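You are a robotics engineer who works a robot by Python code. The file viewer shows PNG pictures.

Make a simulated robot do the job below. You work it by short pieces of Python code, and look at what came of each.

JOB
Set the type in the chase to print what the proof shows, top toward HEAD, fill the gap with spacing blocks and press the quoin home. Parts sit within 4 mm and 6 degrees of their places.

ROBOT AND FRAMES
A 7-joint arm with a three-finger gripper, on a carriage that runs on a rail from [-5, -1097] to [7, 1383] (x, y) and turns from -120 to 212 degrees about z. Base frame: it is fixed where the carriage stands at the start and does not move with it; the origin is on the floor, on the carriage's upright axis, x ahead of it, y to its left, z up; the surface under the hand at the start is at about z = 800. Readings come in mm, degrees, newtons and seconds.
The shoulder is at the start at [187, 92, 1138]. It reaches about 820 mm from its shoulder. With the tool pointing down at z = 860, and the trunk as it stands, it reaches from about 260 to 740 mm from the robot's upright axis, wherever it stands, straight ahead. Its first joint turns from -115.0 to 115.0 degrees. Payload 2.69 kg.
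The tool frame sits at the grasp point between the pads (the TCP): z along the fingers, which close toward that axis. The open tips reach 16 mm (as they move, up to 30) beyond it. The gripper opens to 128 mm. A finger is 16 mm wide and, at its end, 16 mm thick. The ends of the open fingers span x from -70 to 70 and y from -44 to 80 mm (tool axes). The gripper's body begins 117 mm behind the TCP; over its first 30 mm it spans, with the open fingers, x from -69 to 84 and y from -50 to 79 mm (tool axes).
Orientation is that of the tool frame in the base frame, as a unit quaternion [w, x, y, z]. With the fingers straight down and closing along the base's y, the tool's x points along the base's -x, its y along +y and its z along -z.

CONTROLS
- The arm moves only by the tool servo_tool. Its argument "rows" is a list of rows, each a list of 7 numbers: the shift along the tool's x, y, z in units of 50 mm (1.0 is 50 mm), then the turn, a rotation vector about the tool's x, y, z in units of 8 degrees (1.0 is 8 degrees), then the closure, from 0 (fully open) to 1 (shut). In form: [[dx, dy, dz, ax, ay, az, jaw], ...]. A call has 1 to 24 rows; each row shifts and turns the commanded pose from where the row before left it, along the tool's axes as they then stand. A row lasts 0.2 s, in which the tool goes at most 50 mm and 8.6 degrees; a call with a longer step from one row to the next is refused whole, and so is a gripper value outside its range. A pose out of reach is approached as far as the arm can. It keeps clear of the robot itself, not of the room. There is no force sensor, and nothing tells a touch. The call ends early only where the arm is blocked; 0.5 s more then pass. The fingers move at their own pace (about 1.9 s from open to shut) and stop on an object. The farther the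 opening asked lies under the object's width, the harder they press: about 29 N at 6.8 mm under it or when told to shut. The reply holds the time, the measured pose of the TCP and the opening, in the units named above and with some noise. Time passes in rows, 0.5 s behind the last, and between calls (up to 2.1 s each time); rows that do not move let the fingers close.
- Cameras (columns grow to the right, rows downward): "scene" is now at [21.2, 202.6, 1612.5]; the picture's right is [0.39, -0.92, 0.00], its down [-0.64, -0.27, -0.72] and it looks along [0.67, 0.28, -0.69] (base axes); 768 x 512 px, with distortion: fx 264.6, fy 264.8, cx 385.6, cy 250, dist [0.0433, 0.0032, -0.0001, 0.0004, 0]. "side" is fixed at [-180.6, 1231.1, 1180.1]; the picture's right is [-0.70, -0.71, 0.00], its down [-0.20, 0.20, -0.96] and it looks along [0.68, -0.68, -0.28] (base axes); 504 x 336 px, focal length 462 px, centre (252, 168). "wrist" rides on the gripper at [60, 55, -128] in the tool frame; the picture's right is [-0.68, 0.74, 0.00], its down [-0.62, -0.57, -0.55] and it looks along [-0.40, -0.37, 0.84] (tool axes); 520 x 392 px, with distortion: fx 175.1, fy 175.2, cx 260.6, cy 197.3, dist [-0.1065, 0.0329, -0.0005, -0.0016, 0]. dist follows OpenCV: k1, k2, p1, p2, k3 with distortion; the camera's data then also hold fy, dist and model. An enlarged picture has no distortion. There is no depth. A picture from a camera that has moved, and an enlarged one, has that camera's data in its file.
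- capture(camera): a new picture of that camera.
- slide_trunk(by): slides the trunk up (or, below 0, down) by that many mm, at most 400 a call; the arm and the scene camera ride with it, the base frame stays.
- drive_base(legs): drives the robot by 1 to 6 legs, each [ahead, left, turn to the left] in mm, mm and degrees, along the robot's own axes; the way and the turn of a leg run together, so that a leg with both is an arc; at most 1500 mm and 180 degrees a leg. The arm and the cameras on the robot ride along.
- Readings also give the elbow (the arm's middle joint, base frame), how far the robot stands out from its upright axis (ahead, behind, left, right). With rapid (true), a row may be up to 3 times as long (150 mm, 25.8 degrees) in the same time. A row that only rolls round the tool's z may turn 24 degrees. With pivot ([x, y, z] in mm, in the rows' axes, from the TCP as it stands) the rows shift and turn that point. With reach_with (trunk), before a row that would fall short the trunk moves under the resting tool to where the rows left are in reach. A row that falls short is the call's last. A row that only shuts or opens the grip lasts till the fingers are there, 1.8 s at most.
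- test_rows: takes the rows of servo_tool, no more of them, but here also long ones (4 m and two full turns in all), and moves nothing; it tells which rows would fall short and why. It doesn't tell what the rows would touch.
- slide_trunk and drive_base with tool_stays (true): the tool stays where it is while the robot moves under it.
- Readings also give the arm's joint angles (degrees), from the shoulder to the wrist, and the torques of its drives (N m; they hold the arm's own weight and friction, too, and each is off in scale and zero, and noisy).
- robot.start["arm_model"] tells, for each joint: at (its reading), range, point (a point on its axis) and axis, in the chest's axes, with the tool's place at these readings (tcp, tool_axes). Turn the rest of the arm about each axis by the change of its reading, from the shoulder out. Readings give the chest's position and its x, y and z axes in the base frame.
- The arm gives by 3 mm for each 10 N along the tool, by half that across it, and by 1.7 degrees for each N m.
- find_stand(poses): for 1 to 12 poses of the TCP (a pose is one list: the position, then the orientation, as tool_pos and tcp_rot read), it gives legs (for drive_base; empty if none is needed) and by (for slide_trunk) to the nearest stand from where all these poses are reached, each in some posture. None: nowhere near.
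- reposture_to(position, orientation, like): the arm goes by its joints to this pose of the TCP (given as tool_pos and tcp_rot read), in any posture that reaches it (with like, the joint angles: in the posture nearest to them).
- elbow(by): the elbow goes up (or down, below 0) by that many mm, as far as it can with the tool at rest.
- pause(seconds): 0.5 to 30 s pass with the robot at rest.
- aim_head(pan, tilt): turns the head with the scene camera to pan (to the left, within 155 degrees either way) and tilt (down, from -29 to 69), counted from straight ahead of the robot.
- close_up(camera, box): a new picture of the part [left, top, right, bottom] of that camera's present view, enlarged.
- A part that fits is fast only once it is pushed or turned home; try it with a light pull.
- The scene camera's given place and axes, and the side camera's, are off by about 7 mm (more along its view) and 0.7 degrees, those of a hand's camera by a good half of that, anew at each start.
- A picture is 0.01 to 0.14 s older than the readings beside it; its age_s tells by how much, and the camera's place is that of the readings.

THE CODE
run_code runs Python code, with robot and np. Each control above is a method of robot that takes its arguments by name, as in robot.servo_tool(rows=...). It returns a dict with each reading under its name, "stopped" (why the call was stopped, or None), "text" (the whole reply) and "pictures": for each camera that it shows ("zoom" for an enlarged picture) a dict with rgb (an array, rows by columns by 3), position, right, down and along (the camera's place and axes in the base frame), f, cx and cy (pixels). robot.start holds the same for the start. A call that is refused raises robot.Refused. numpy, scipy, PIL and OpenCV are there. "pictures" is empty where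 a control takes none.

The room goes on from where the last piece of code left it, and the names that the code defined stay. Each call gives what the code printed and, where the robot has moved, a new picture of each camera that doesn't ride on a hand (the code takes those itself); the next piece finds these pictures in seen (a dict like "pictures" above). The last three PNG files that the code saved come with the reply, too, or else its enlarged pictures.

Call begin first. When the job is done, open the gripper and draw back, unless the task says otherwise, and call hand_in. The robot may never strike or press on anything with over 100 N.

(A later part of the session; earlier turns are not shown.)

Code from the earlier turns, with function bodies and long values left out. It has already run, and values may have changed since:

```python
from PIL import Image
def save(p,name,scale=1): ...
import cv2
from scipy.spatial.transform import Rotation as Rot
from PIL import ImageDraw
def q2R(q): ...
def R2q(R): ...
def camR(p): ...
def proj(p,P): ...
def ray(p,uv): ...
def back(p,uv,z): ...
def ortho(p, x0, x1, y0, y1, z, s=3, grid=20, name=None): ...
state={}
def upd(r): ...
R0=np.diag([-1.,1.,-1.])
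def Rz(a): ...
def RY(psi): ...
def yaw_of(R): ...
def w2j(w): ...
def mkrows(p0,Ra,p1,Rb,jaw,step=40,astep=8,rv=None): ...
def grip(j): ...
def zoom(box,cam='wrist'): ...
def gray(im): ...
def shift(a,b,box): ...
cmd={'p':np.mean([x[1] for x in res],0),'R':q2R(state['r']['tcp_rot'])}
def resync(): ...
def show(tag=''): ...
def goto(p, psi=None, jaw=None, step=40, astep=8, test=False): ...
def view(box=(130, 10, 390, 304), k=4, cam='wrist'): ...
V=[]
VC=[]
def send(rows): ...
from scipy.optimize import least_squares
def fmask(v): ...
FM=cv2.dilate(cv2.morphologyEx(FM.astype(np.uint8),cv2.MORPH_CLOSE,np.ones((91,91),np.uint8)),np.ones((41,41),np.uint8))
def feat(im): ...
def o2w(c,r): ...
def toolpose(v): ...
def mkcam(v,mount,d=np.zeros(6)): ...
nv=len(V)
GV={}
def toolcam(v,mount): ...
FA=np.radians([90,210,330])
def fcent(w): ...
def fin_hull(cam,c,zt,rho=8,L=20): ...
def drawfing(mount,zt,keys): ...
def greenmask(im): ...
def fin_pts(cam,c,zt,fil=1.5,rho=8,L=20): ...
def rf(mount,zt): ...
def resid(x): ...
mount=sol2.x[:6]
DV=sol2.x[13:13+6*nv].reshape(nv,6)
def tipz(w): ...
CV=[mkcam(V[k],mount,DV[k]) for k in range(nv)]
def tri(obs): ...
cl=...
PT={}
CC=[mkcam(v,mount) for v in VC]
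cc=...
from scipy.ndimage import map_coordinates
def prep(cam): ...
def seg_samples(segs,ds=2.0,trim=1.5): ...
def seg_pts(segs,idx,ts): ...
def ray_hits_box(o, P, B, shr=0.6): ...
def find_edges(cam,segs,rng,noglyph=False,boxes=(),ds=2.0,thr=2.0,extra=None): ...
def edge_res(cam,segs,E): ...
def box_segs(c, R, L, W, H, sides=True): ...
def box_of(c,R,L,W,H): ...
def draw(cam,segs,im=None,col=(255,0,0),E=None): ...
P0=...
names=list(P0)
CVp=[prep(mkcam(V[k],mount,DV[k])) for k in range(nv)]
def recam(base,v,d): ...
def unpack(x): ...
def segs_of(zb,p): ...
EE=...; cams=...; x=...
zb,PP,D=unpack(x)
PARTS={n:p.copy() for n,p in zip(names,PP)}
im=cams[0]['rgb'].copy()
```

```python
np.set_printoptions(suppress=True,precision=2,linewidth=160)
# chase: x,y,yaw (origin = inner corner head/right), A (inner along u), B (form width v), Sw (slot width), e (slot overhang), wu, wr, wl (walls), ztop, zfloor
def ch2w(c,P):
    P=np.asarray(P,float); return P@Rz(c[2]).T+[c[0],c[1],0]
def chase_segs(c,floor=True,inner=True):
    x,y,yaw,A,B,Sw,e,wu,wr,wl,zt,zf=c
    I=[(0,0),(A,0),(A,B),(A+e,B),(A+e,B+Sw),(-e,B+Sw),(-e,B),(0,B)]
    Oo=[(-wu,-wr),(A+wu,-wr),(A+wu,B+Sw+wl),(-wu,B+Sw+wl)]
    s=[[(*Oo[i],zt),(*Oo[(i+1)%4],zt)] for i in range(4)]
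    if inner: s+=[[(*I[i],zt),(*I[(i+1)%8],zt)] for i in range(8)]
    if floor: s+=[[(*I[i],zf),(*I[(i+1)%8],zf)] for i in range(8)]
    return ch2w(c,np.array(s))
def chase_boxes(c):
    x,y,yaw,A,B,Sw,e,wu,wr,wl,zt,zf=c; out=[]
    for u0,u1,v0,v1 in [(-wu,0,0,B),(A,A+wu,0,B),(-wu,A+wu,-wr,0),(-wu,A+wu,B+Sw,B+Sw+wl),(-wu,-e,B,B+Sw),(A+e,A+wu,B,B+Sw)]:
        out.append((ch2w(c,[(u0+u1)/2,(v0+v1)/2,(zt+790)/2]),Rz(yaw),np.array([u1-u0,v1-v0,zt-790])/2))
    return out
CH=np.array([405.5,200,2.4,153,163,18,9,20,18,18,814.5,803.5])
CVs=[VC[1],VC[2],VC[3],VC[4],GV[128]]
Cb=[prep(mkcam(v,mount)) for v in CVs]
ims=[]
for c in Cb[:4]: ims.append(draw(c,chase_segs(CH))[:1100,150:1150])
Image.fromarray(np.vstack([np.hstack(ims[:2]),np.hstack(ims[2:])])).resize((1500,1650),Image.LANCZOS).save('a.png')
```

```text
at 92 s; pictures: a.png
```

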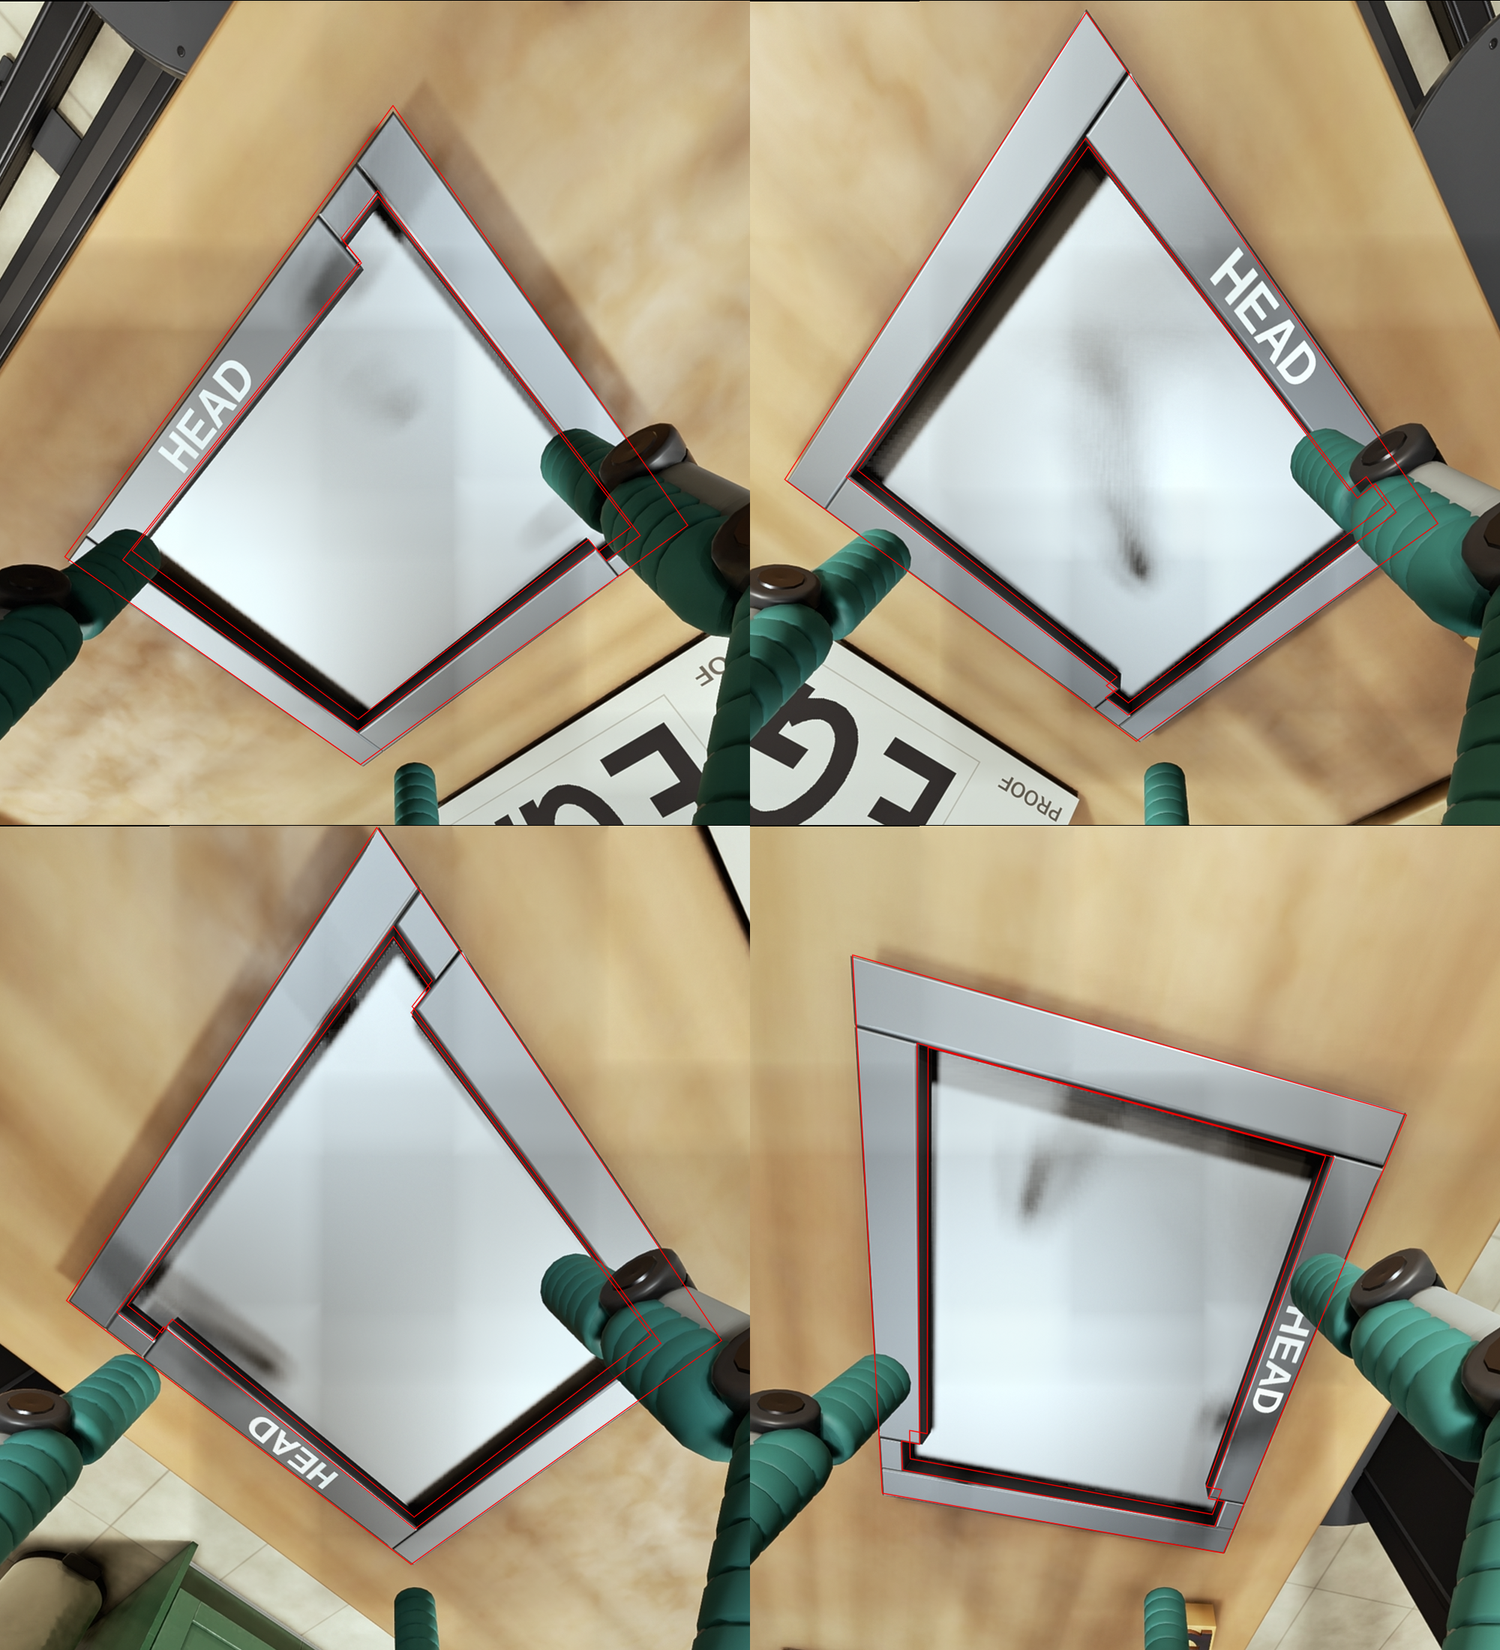

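```python
nc=len(CVs); x=np.r_[CH[:11],np.zeros(6*nc)]
for rng in [10,6,4,3]:
    c=np.r_[x[:11],803.5]; D=x[11:].reshape(nc,6)
    cams=[recam(Cb[k],CVs[k],D[k]) for k in range(nc)]
    EE=[find_edges(cm,chase_segs(c,False),rng,ds=2,extra=FM if k<4 else None) for k,cm in enumerate(cams)]
    def f(x):
        c=np.r_[x[:11],803.5]; D=x[11:].reshape(nc,6); SG=chase_segs(c,False)
        return np.concatenate([edge_res(mkcam(CVs[k],mount,D[k]),SG,EE[k]) for k in range(nc)]+[(D/[.7,.7,.7,.25,.25,.8]).ravel()])
    s=least_squares(f,x,loss='cauchy',x_scale='jac',max_nfev=20); x=s.x; print(rng,len(s.fun),np.median(np.abs(s.fun)))
CH=np.r_[x[:11],803.5]; D=x[11:].reshape(nc,6); print(CH); print(D)
cams=[recam(Cb[k],CVs[k],D[k]) for k in range(nc)]
def chortho(cam,u0,u1,v0,v1,z,s=4,c=None,grid=0,rects=(),name=None):
    c=CH if c is None else c
    H=int((u1-u0)*s); W=int((v1-v0)*s)
    U,Vv=np.meshgrid(u1-(np.arange(H)+.5)/s,v1-(np.arange(W)+.5)/s,indexing='ij')
    uv=proj(cam,ch2w(c,np.stack([U,Vv,np.full_like(U,z)],-1))).astype(np.float32)
    im=cv2.remap(cam['rgb'],uv[...,0]-.5,uv[...,1]-.5,cv2.INTER_CUBIC)
    I=Image.fromarray(im); d=ImageDraw.Draw(I,'RGBA')
    if grid:
        for x in np.arange(np.ceil(u0/grid)*grid,u1,grid):
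            d.line([(0,(u1-x)*s),(W,(u1-x)*s)],fill=(0,0,255,50)); d.text((2,(u1-x)*s),str(int(x)),fill=(0,0,255,255))
        for y in np.arange(np.ceil(v0/grid)*grid,v1,grid):
            d.line([((v1-y)*s,0),((v1-y)*s,H)],fill=(0,0,255,50)); d.text(((v1-y)*s+2,2),str(int(y)),fill=(0,0,255,255))
    for a,b,e,f in rects: d.rectangle([(v1-f)*s,(u1-b)*s,(v1-e)*s,(u1-a)*s],outline=(255,0,0,200))
    if name: I.save(name)
    return np.array(I)
Image.fromarray(np.vstack([np.hstack([chortho(cams[k],-25,25,150,205,CH[10],s=8,grid=10) for k in (0,2,3,4)]),np.hstack([chortho(cams[k],130,180,150,205,CH[10],s=8,grid=10) for k in (1,2,3,4)]),np.hstack([chortho(cams[k],130,180,-25,30,CH[10],s=8,grid=10) for k in (0,1,2,3)])])).save('a.png')
```

```text
10 3062 0.32038990394047906
6 3086 0.3236383177786063
4 3095 0.29930697043840804
3 3065 0.2627387645896046
[406.29 198.64   2.61 152.07 163.15  19.32   9.46  20.46  16.8   17.22 814.16 803.5 ]
[[-0.09 -0.5   0.14  0.27  0.59 -0.1 ]
 [ 0.43 -0.04 -0.83 -0.25 -0.04 -0.21]
 [-0.38 -0.27  0.04  0.35 -0.03  0.07]
 [ 0.69  0.35 -0.1  -0.19  0.18 -0.07]
 [-1.42  0.51  0.32  0.07 -0.14 -0.25]]
at 92 s; pictures: a.png
```

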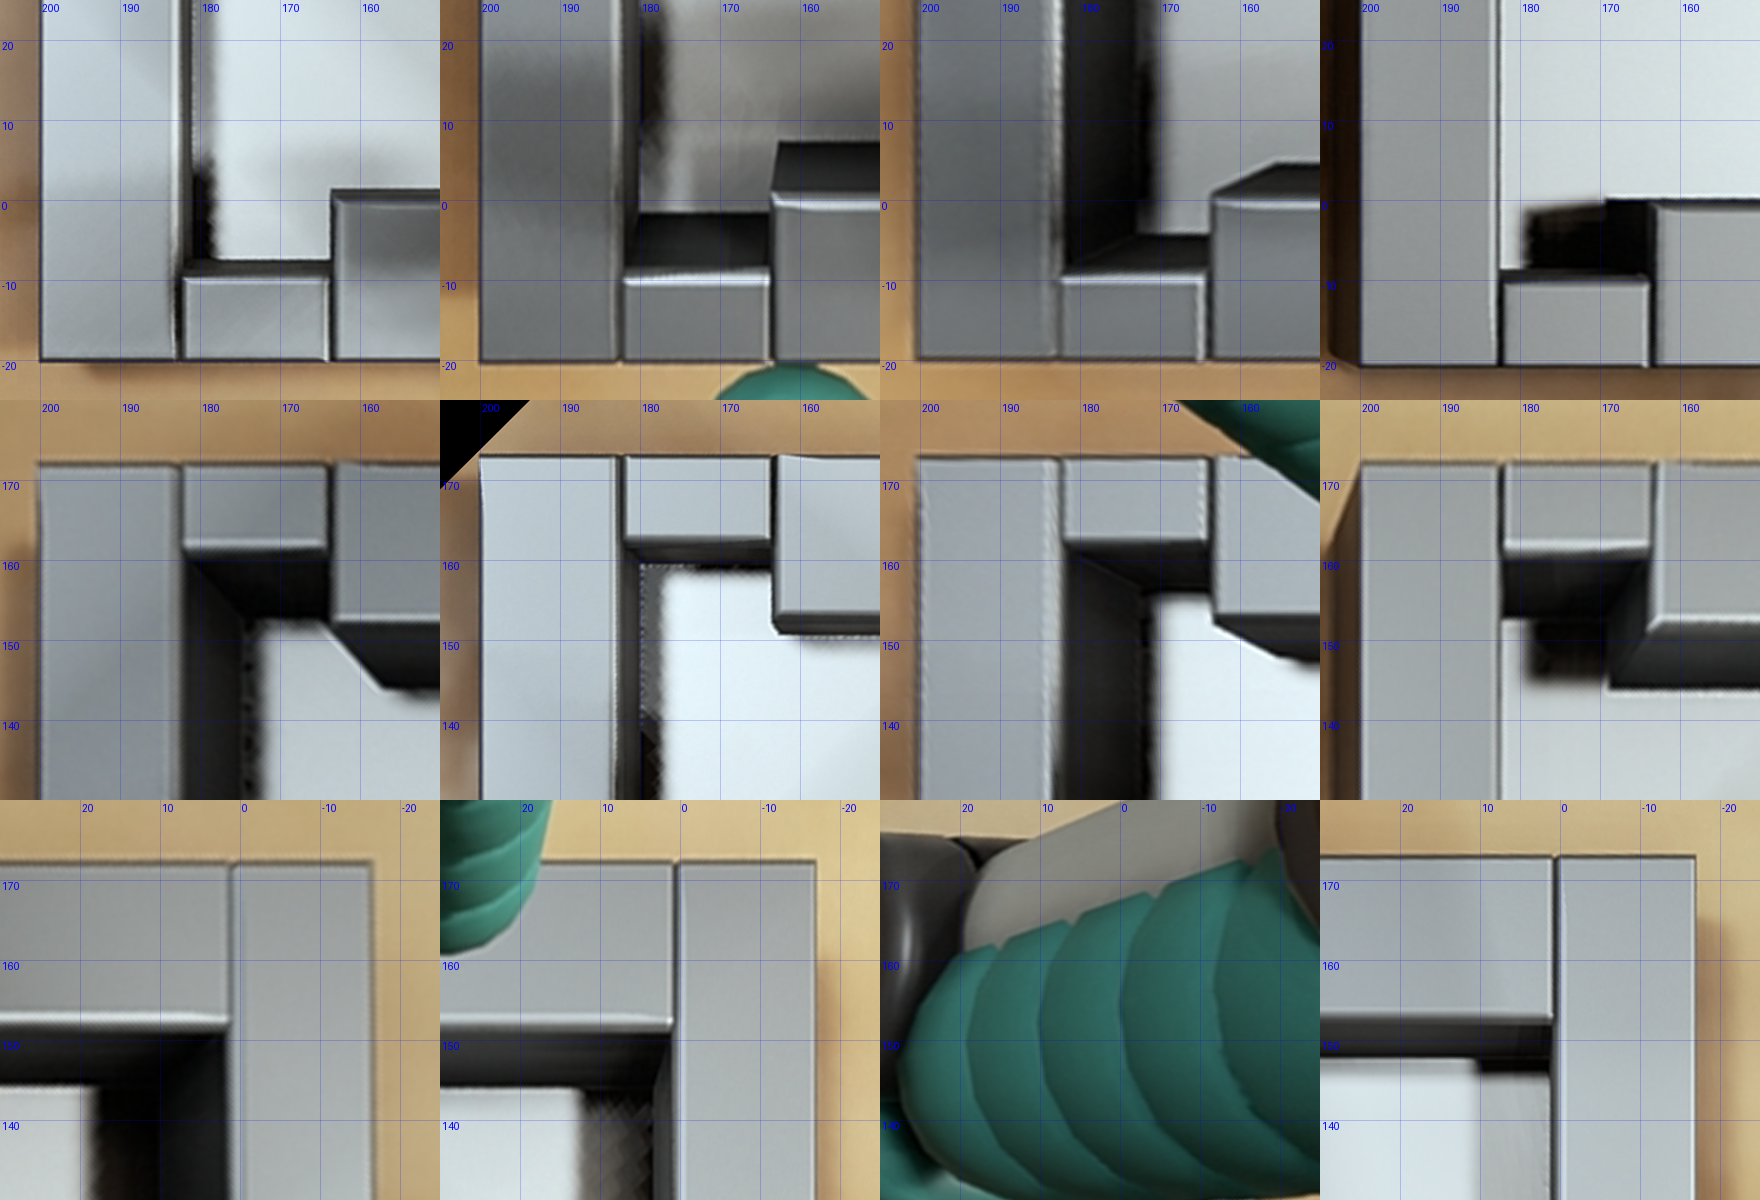

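```python
CH[11]=800.3
DIM={'T':(49.6,31.6,19.4),'E1':(49.6,29.6,19.4),'E2':(49.6,29.6,19.4),'G':(49.6,35.6,19.4),'R':(49.6,33.6,19.4),'C':(49.6,35.6,19.4),'P':(49.6,33.6,19.4),'F':(49.6,29.6,19.4),
     'bird':(87.6,57.6,19.4),'spA':(87.6,51.6,15.5),'spB':(87.6,51.6,15.5),'rule':(161.6,11.4,19.4),'quoin':(167.5,17.5,13.7)}
POSE={n:np.array([p[0],p[1],803.9,p[2]]) for n,p in PARTS.items()}   # x,y,zbottom,yaw (yaw = direction of the letter's top)
def pbox(n): p=POSE[n]; return box_of(p[:3],Rz(p[3]),*DIM[n])
def psegs(n,p=None,sides=True): p=POSE[n] if p is None else p; return box_segs(p[:3],Rz(p[3]),*DIM[n],sides)
def getview(box=(130,10,390,304),k=4):
    v=view(box,k); c=prep(mkcam(v,mount)); tc=toolcam(v,mount); zt=tipz(v['w'])
    a=np.linspace(0,2*np.pi,24,endpoint=False)
    for fa in FA:
        d=np.array([np.cos(fa),np.sin(fa)])
        for off,rad,z0,z1 in [(0,8.5,zt,zt-90),(8,13.5,zt-27,zt-95)]:
            cc=d*(v['w']/2+8+off); ring=np.c_[cc[0]+rad*np.cos(a),cc[1]+rad*np.sin(a)]
            P=np.r_[np.c_[ring,np.full(24,z0)],np.c_[ring,np.full(24,z1)]]
            P=P[(P-tc['position'])@tc['along']>10]
            cv2.fillConvexPoly(c['occ'],cv2.convexHull(np.clip(proj(tc,P),-5000,5000).astype(np.int32)),1)
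    v['base']=c; return v
def fit_part(cam,n,p0=None,rngs=(12,7,4,3),zfree=0.3,others=None,verbose=True,boxes=None):
    p=(POSE[n] if p0 is None else np.array(p0,float)).copy(); z0=p[2]
    if boxes is None: boxes=[pbox(m) for m in POSE if m!=n and m!=state.get('held')]+chase_boxes(CH)
    for rng in rngs:
        E=find_edges(cam,psegs(n,p),rng,noglyph=True,boxes=boxes+[box_of(p[:3],Rz(p[3]),*DIM[n])],ds=1.0)
        s=least_squares(lambda x:np.r_[edge_res(cam,psegs(n,x),E),(x[2]-z0)/zfree],p,loss='cauchy',f_scale=max(1,rng/4)); p=s.x
    if verbose: print(n,'fit',p,'n',len(E[0]),'inl %.2f'%np.mean(np.abs(s.fun)<1.5))
    return p,E
def crop(im,cam,P,r=260):
    u=proj(cam,P).astype(int); return im[max(0,u[1]-r):u[1]+r,max(0,u[0]-r):u[0]+r]
def fingers_overlay(cam,im,z,w=None,col=(0,0,255)):
    a=np.linspace(0,2*np.pi,40)
    for c in fcent(state['w'] if w is None else w):
        C=cam['tp']+cam['tR']@np.array([*c,0]); C=C+cam['tR'][:,2]*(z-C[2])/cam['tR'][2,2]
        u=proj(cam,np.c_[C[0]+8*np.cos(a),C[1]+8*np.sin(a),np.full(40,z)]); cv2.polylines(im,[((u-.5)*16).astype(np.int32)],True,col,1,cv2.LINE_AA,4)
    return im
def graspA(n):
    L,W,H=DIM[n]; R=((W+.4)/2+8)/np.cos(np.pi/6); w=2*(R-8); return w,(L+.4)/2-(R-8)   # opening, TCP offset from centre toward finger 1
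def dirv(a): return np.array([np.cos(np.radians(a)),np.sin(np.radians(a)),0])
goto([460,600,930],-45)
w_,off=graspA('T'); p=POSE['T']; g=p[:3]+dirv(p[3])*off
goto([g[0],g[1],900],p[3]-90,jaw=w2j(w_+10)); goto([g[0],g[1],868]); show()
v=getview(); cam=v['base']; pT,E=fit_part(cam,'T')
im=fingers_overlay(cam,draw(cam,psegs('T',pT),E=E),pT[2]+19.4); Image.fromarray(im[150:1100,200:1150]).save('a.png')
```

```text
p [486.  975.9 868.9] err [-0.4  0.1  0.9] yaw -90.2 tilt 0.2 w 49.6 J [-7.4, -50.1, 68.4, 49.6, -20.4, 72.8, 127.8]
T fit [481.15 975.78 806.19  -0.55] n 195 inl 0.94
at 97 s; pictures: scene, side, a.png
```

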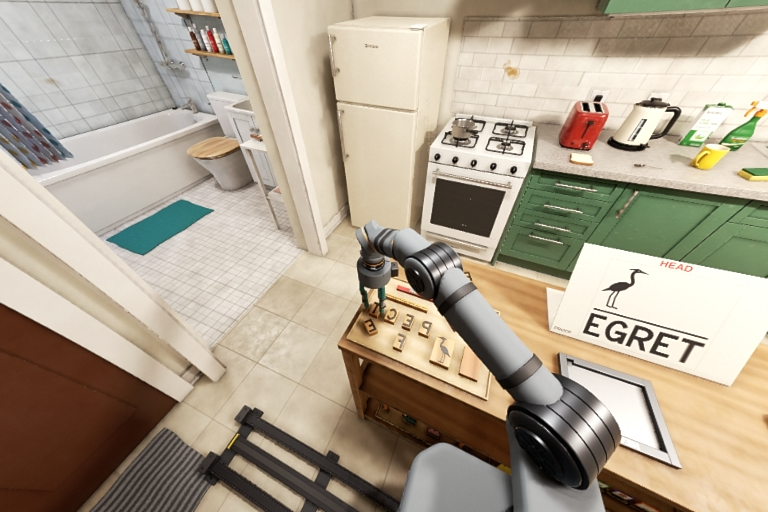

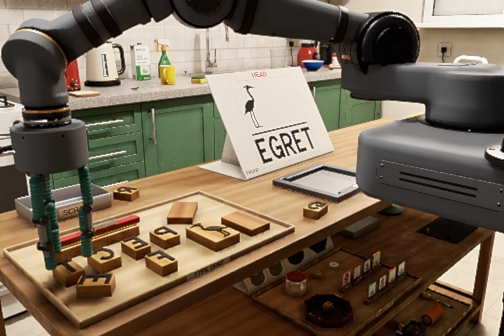

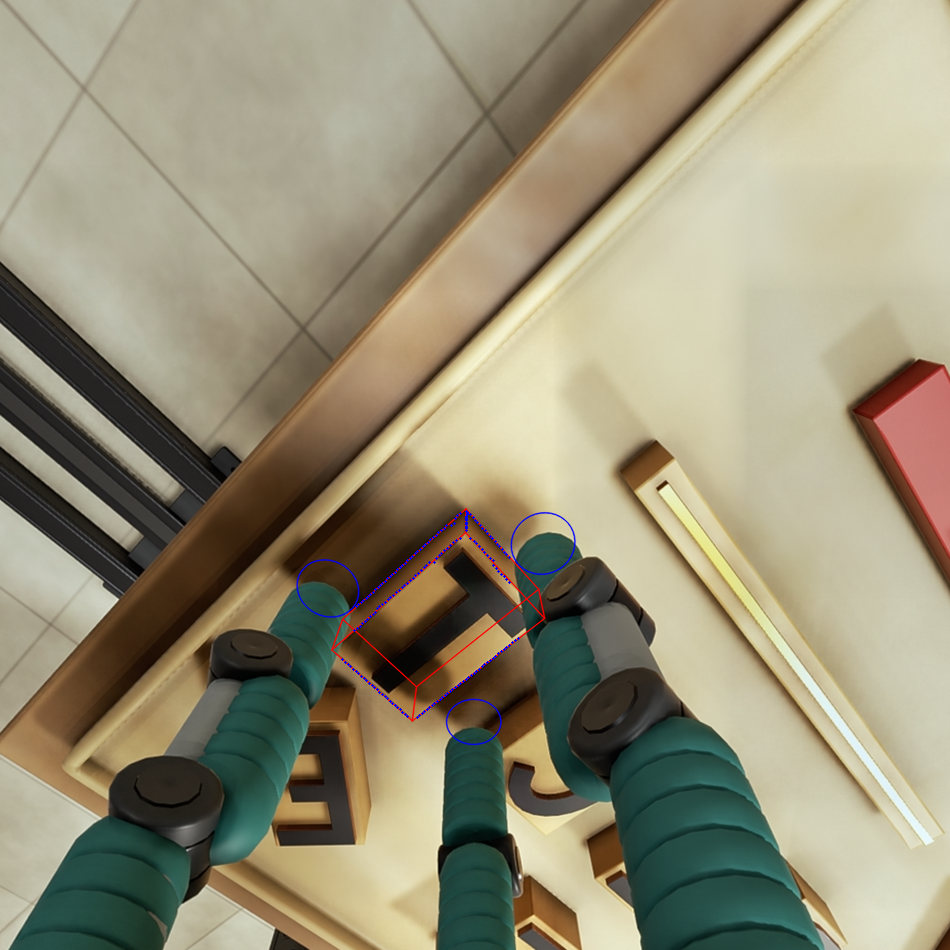

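```python
def localize(v,use=None,chase=False,rngs=(12,7,4,3),verbose=True,extra_boxes=(),d0=None):
    use=[n for n in POSE if n!=state.get('held')] if use is None else use
    segs=[psegs(n) for n in use]; boxes=[pbox(n) for n in POSE if n!=state.get('held')]+chase_boxes(CH)+list(extra_boxes)
    d=np.zeros(6) if d0 is None else d0.copy(); SG=chase_segs(CH,False)
    for rng in rngs:
        cam=recam(v['base'],v,d); EE=[(s,find_edges(cam,s,rng,noglyph=True,boxes=boxes,ds=2)) for s in segs]
        if chase: EE.append((SG,find_edges(cam,SG,rng,boxes=boxes,ds=2)))
        EE=[e for e in EE if len(e[1][0])]
        def f(d):
            c=mkcam(v,mount,d); return np.concatenate([edge_res(c,s,E) for s,E in EE]+[d/[1,1,1,.3,.3,.8]*1.5])
        s=least_squares(f,d,loss='cauchy',f_scale=max(1,rng/4)); d=s.x
    cam=recam(v['base'],v,d); cam['EE']=EE; cam['d']=d
    if verbose: print('loc d',d,'n',len(s.fun),'inl %.2f'%np.mean(np.abs(s.fun)<1.5),'true tcp',cam['tp'],'vs cmd',cam['tp']-v['cp'],'yaw %.2f'%yaw_of(cam['tR']))
    return cam
cam=localize(v)
print(tri([(cam,np.array([272,918.])),(CV[7],np.array([528,1108.]))]))
print(tri([(CV[0],np.array([568,1146.])),(CV[10],np.array([476,1003.]))]))
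ortho(cam,350,560,930,1030,812,s=5,grid=10,name='a.png'); a=np.array(Image.open('a.png')); ortho(CV[10],350,560,930,1030,812,s=5,grid=10,name='a.png'); b=np.array(Image.open('a.png')); ortho(CV[2],350,560,930,1030,812,s=5,grid=10,name='a.png'); c=np.array(Image.open('a.png'))
Image.fromarray(np.hstack([a,b,c])[:600]).save('a.png')
```

```text
loc d [ 0.31  0.27 -1.53 -0.08  0.03 -0.02] n 1007 inl 0.92 true tcp [485.85 976.29 867.9 ] vs cmd [-0.53  0.52 -0.1 ] yaw -90.15
(array([ 352.37, 1017.56,  810.59]), [np.float64(0.6), np.float64(0.3)])
(array([643.79, 583.72, 810.4 ]), [np.float64(0.2), np.float64(0.2)])
at 97 s; pictures: a.png
```

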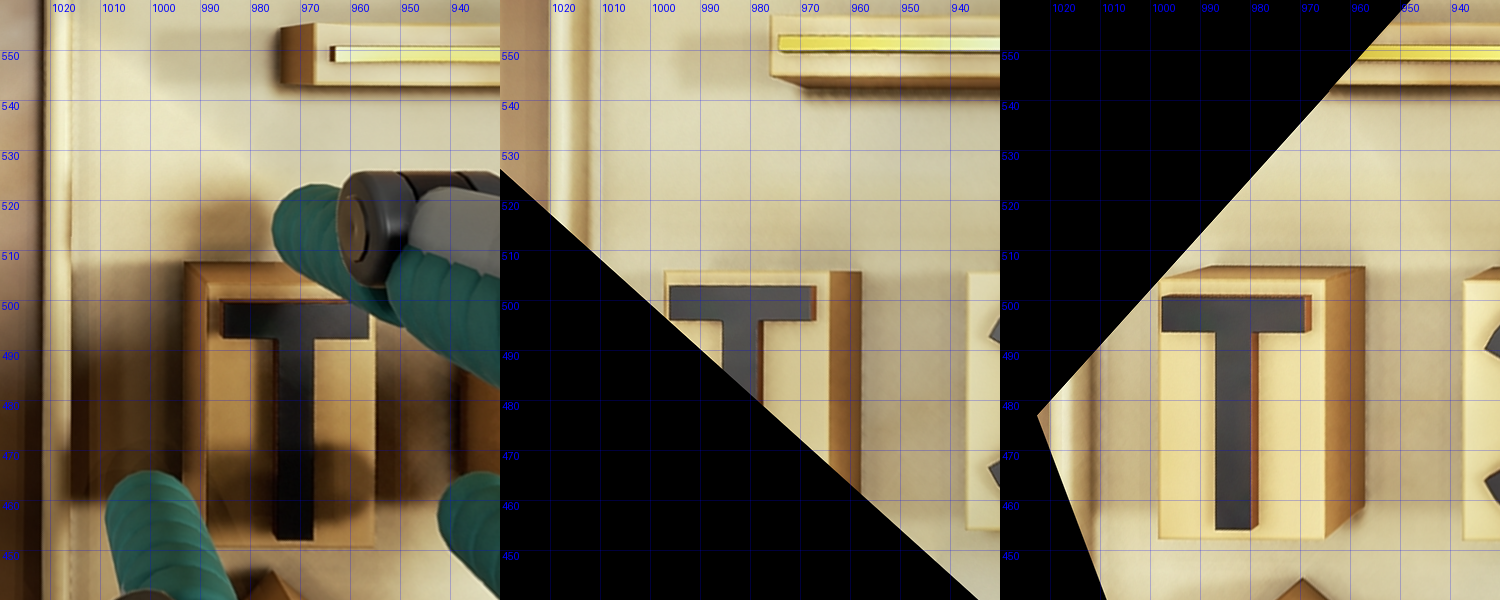

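```python
def held_fit(v,n,h0,rngs=(12,7,4,3),verbose=True):
    # h = part bottom centre in tool frame + rotation vector from nominal Rn
    c0,Rn=h0; tc=toolcam(v,mount)
    for k in('lab','glyph','occ'): tc[k]=v['base'][k]
    x=np.zeros(6); mk=lambda x:(c0+x[:3],Rot.from_rotvec(x[3:],degrees=True).as_matrix()@Rn)
    for rng in rngs:
        c,R=mk(x); E=find_edges(tc,box_segs(c,R,*DIM[n]),rng,noglyph=True,boxes=[box_of(c,R,*DIM[n])],ds=0.7)
        s=least_squares(lambda x:np.r_[edge_res(tc,box_segs(*mk(x),*DIM[n]),E),x/[2,2,0.7,1,1,3]*1.5],x,loss='cauchy',f_scale=max(1,rng/4)); x=s.x
    c,R=mk(x)
    if verbose: print('held',n,'dx',x,'c',c,'n',len(E[0]),'inl %.2f'%np.mean(np.abs(s.fun)<1.5))
    im=draw(tc,box_segs(c,R,*DIM[n]),E=E)
    return (c,R),crop(im,tc,c,300)
def pick(n,g,psi,w,overlap,under=5,top=None):
    p=POSE[n]; top=p[2]+DIM[n][2] if top is None else top
    z=top-overlap+tipz(w)
    goto([g[0],g[1],z+8],psi,step=15); goto([g[0],g[1],z],psi,step=6); show('down')
    grip(w2j(w-under)); send([[0,0,0,0,0,0,state['jaw']]]*2); show('gripped')
    h0=(cmd['R'].T@(p[:3]-cmd['p']),cmd['R'].T@Rz(p[3]))
    state['held']=n
    goto([g[0],g[1],z+10],psi,step=5); goto([g[0],g[1],z+50],psi,step=20); show('lifted')
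    return h0
h0=pick('T',g,POSE['T'][3]-90,w_,10)
v=getview(box=(190,110,330,250)); H,im=held_fit(v,'T',h0); Image.fromarray(im).save('a.png')
```

```text
down p [486.  976.9 843.6] err [-0.4  1.1  0.5] yaw -90.2 tilt 0.2 w 49.3 J [-7.3, -50.2, 71.4, 49.0, -19.3, 69.7, 128.8]
gripped p [486.1 976.9 843.7] err [-0.3  1.1  0.6] yaw -90.2 tilt 0.2 w 37.8 J [-7.3, -50.2, 71.4, 49.0, -19.3, 69.7, 128.8]
lifted p [486.4 976.4 893.8] err [0.  0.6 0.7] yaw -90.2 tilt 0.3 w 37.8 J [-8.3, -49.1, 65.0, 50.6, -21.4, 75.7, 126.7]
held T dx [ 0.25 -0.14  0.47  0.47  1.09  1.32] c [ 0.25 -5.43 39.66] n 165 inl 0.88
at 102 s; pictures: scene, side, a.png
```

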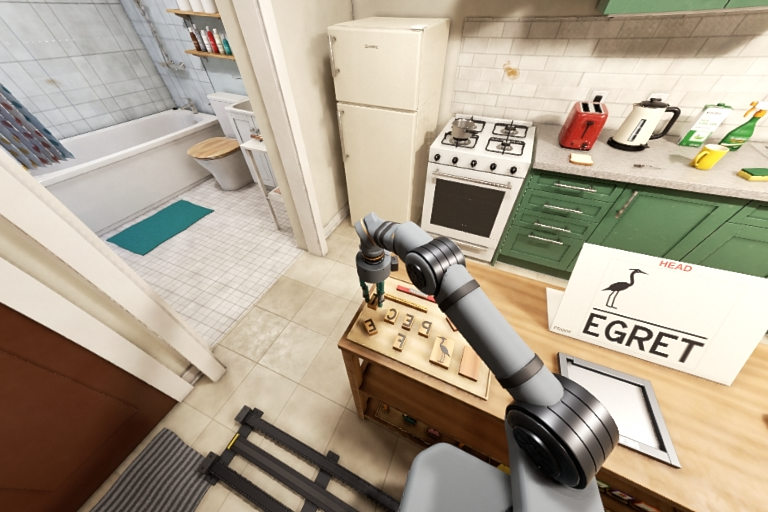

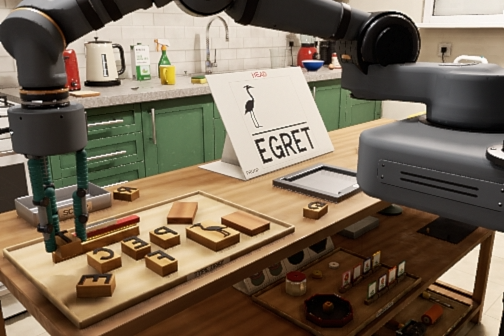

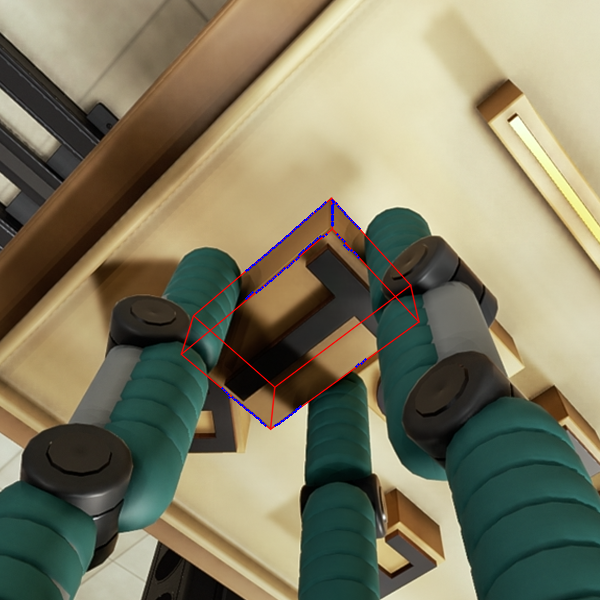

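```python
def tool_for(H,u,vv,zb,yaw_rel=180,psi_near=92):
    # upright tool pose that puts the held part's bottom centre at chase (u,v), height zb
    c,R=H; yawp=CH[2]+yaw_rel; M=R0@R; a=np.degrees(np.arctan2(M[1,0],M[0,0]))
    psi=yawp-a; psi=psi_near+((psi-psi_near+180)%360-180)
    return ch2w(CH,[u,vv,zb])-RY(psi)@c,psi
def w2ch(P): return (np.asarray(P,float)-[CH[0],CH[1],0])@Rz(CH[2])
def held_world(cam,H):
    c,R=H; return cam['tp']+cam['tR']@c, cam['tR']@R
def look_held(n,H,use=None,img=True):
    v=getview(); H2,im=held_fit(v,n,H,rngs=(5,3,3))
    tc=mkcam(v,mount); c,R=held_world(tc,H2)
    use=[m for m in POSE if m!=n and POSE[m][1]<420] if use is None else use
    cam=localize(v,use=use,chase=True,extra_boxes=[box_of(c,R,DIM[n][0]+3,DIM[n][1]+3,DIM[n][2]+3)])
    c,R=held_world(cam,H2); yaw=np.degrees(np.arctan2(R[1,0],R[0,0]))-CH[2]
    print('part in chase',w2ch(c),'yaw %.2f'%(yaw%360),'tilt %.2f'%np.degrees(np.arccos(R[2,2])))
    im=draw(cam,box_segs(c,R,*DIM[n]),col=(255,0,0))
    for s,E in cam['EE']: draw(cam,[],im,E=E)
    if img: Image.fromarray(im[100:1150,150:1200]).save('a.png')
    return v,cam,H2,w2ch(c),yaw
tp,psi=tool_for(H,124,36.7,CH[11])
goto([480,600,905],0); goto([tp[0],tp[1],895],psi); goto(tp+[0,0,22],psi,step=20); show()
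v,cam,H,pc,yw=look_held('T',H)
```

```text
p [527.  242.2 858.1] err [ 3.9  1.4 -3.9] yaw 94.0 tilt 0.1 w 34.7 J [69.1, -49.7, 55.3, 85.1, -11.8, 46.0, -125.3]
held T dx [ 0.65  0.67  0.04 -0.16 -0.36 -0.49] c [ 0.91 -4.76 39.69] n 27 inl 0.91
loc d [ 0.91 -0.19 -1.12  0.04  0.66 -0.05] n 486 inl 0.87 true tcp [527.62 242.06 857.76] vs cmd [ 4.56  1.23 -4.2 ] yaw 93.93
part in chase [127.45  37.18 818.  ] yaw 180.50 tilt 0.69
at 108 s; pictures: scene, side, a.png
```

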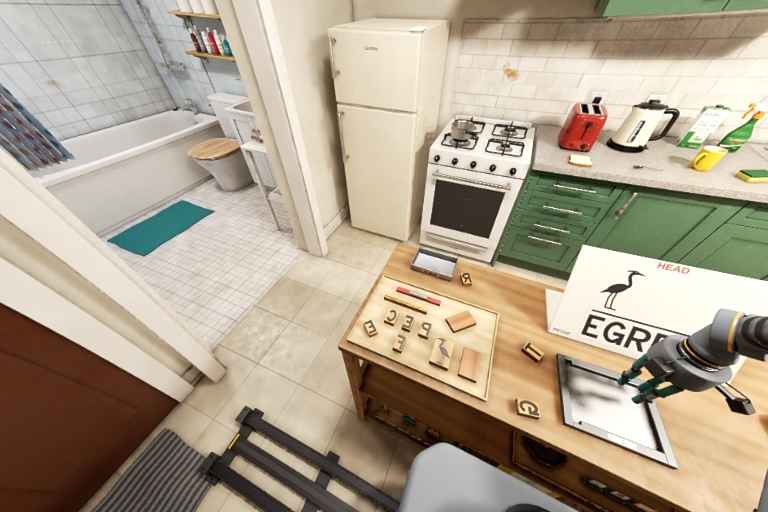

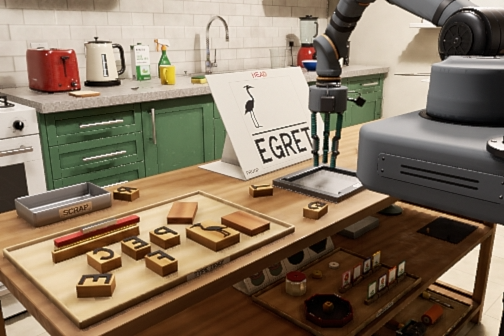

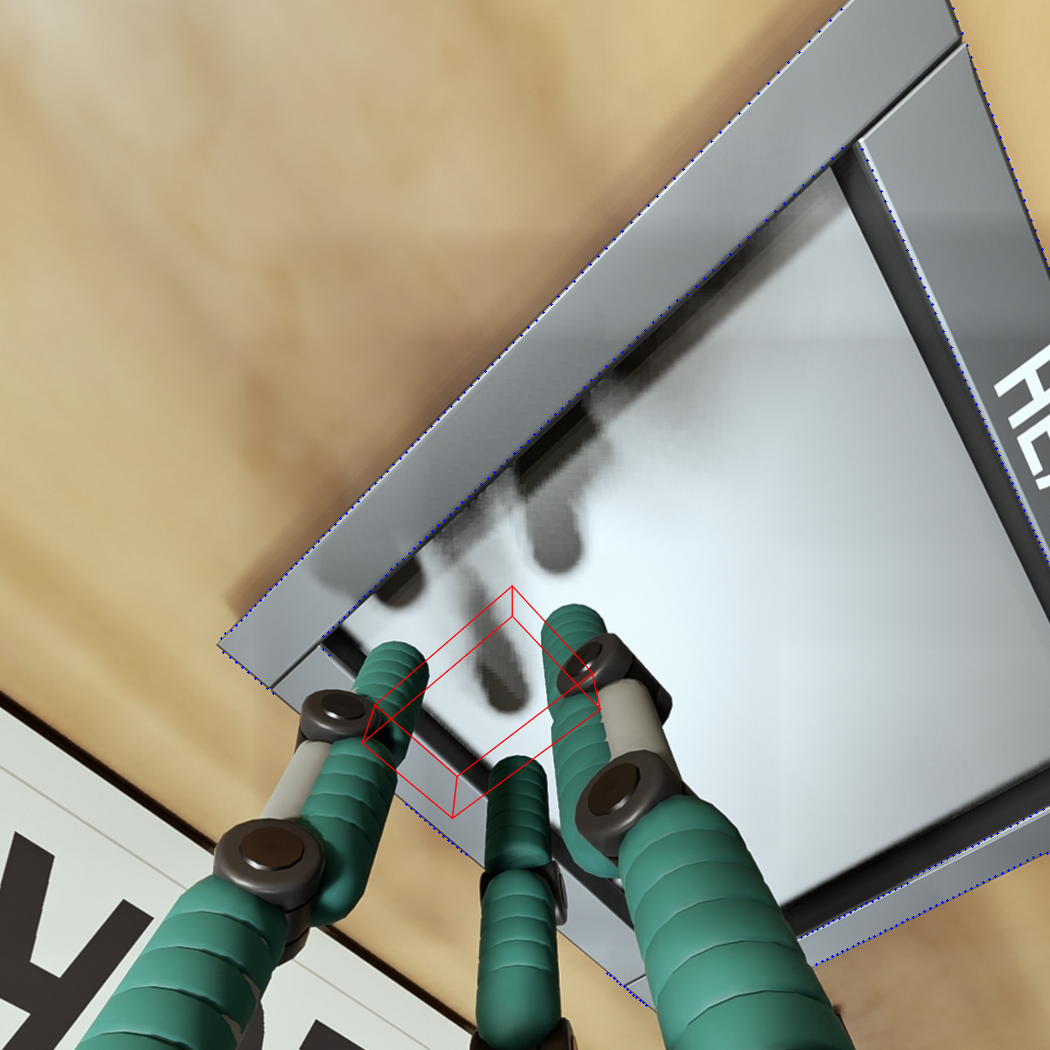

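```python
state['held']=None
goto(cmd['p']+[0,0,45])
# correct my tracked frame by the small constant tilt and heading seen in the readings
Efix=Rot.from_rotvec([0.25,0,0.35],degrees=True).as_matrix()
cmd['R']=Efix@cmd['R']; cmd['p']=cmd['p']+[4.0,1.2,-3.5]; cmd['psi']=yaw_of(cmd['R'])
goto([520,440,905],0,jaw=0); show()
v=getview(); save(v,'a.png',0.7)
z=zoom([230,165,300,212],'side'); save(z,'b.png')
ortho(v['base'],340,600,400,560,819,s=4,grid=10,name='c.png');
```

```text
p [518.4 439.7 907.3] err [-1.6 -0.3  2.3] yaw -0.1 tilt 0.3 w 127.7 J [65.8, -73.3, 43.4, 97.7, -12.2, 45.3, -3.5]
at 112 s; pictures: scene, side, a.png, b.png, c.png
```

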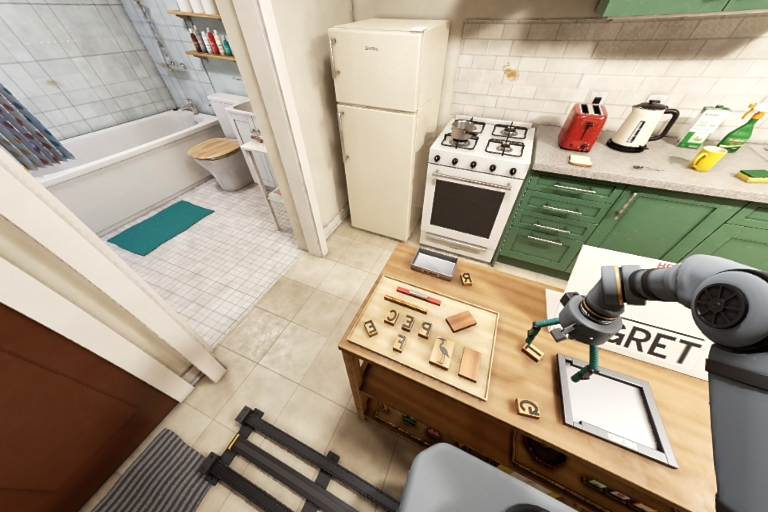

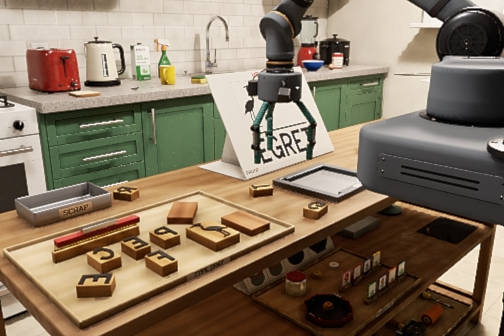

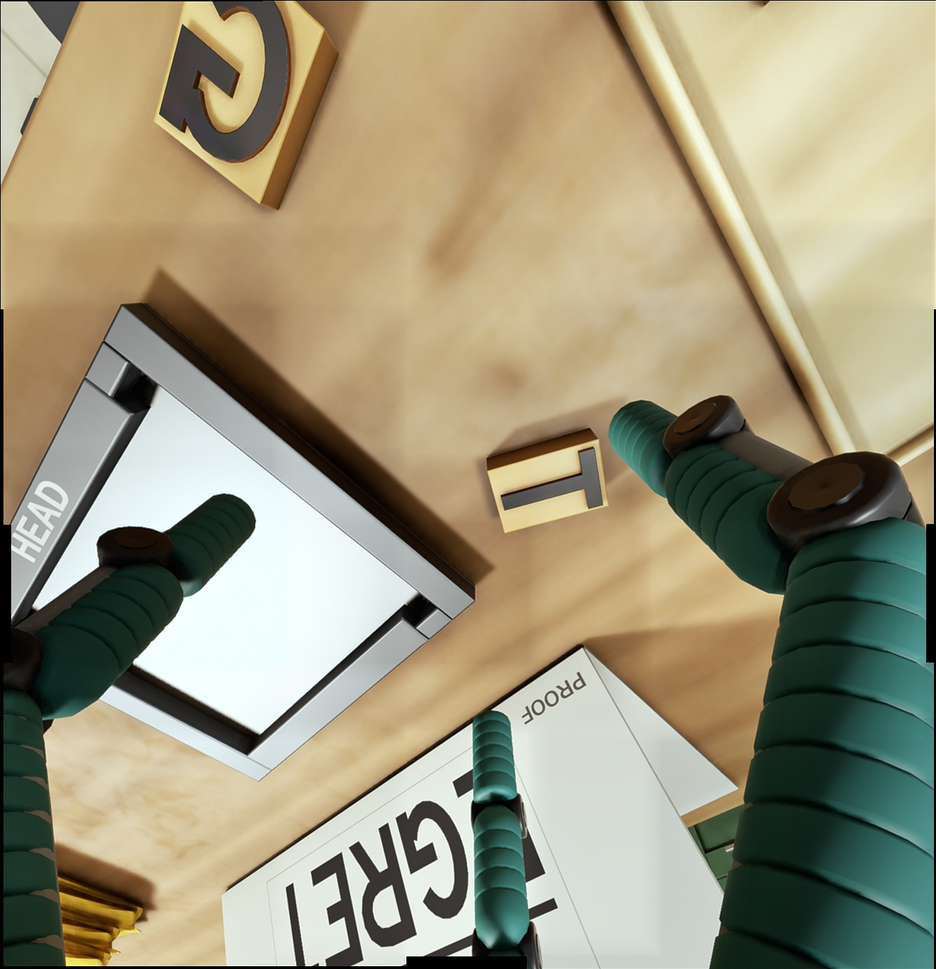

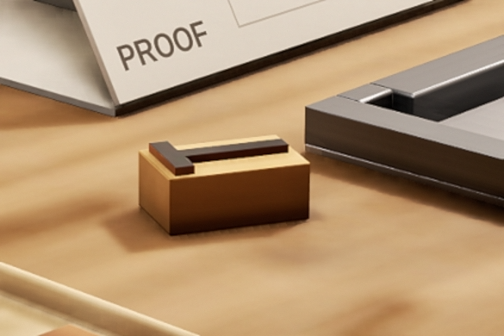

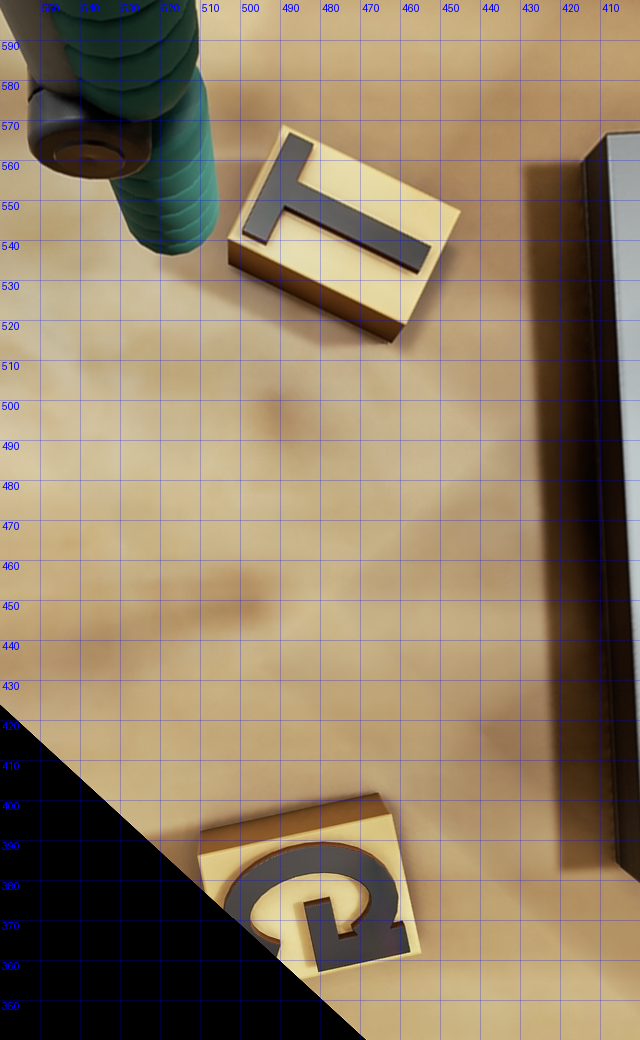

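```python
cam=localize(v,use=[],chase=True)
print('proof foot',back(cam,[[583/.7,645/.7],[226/.7,888/.7]],800))
POSE['T']=np.array([544,474,799.5,64.]); POSE['T'],E=fit_part(cam,'T',zfree=1)
POSE['G']=np.array([374,483,799.5,102.]); POSE['G'],E=fit_part(cam,'G',zfree=1)
def hover(n,flip=False,extra=10,wo=None,psi_near=0,img=True,zfree=0.5,gap=0.0):
    w_,off=graspA(n) if wo is None else wo
    p=POSE[n]; a=p[3]+(180 if flip else 0); g=p[:3]+dirv(a)*(off+gap); psi=psi_near+((a-90-psi_near+180)%360-180)
    zt=p[2]+DIM[n][2]+tipz(w_)
    goto([g[0],g[1],max(895,cmd['p'][2])],psi,jaw=w2j(w_+extra)); goto([g[0],g[1],zt+14]); 
    v=getview(box=(170,70,350,260)); cam=v['base']; q,E=fit_part(cam,n,zfree=zfree)
    im=fingers_overlay(cam,draw(cam,psegs(n,q),E=E),q[2]+DIM[n][2]); 
    if img: Image.fromarray(im).save('a.png')
    # express in command frame
    dpos=cmd['p']-cam['tp']; dyaw=cmd['psi']-yaw_of(cam['tR']); dyaw=(dyaw+180)%360-180
    qc=np.r_[q[:3]+dpos,q[3]+dyaw]; a=qc[3]+(180 if flip else 0); g2=qc[:3]+dirv(a)*(off+gap); psi2=psi+((a-90-psi+180)%360-180)
    print('corr',(g2-g),'dpsi %.2f'%(psi2-psi),'cmd-read',dpos)
    return g2,psi2,w_,qc
g,psi,w_,qc=hover('T')
```

```text
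loc d [-0.1   0.51  1.61  0.18 -0.21 -0.22] n 583 inl 0.89 true tcp [518.91 440.38 908.71] vs cmd [-1.09  0.38  3.71] yaw -0.32
proof foot [[644.69 426.8  800.  ]
 [656.71  12.41 800.  ]]
T fit [544.27 474.53 801.11  63.7 ] n 242 inl 0.98
G fit [374.49 484.06 801.28 102.07] n 197 inl 0.91
T fit [544.41 473.   798.82  63.84] n 195 inl 0.94
corr [ 1.18 -2.13 -4.4 ] dpsi 0.22 cmd-read [ 1.05 -0.62 -2.11]
at 114 s; pictures: scene, side, a.png
```

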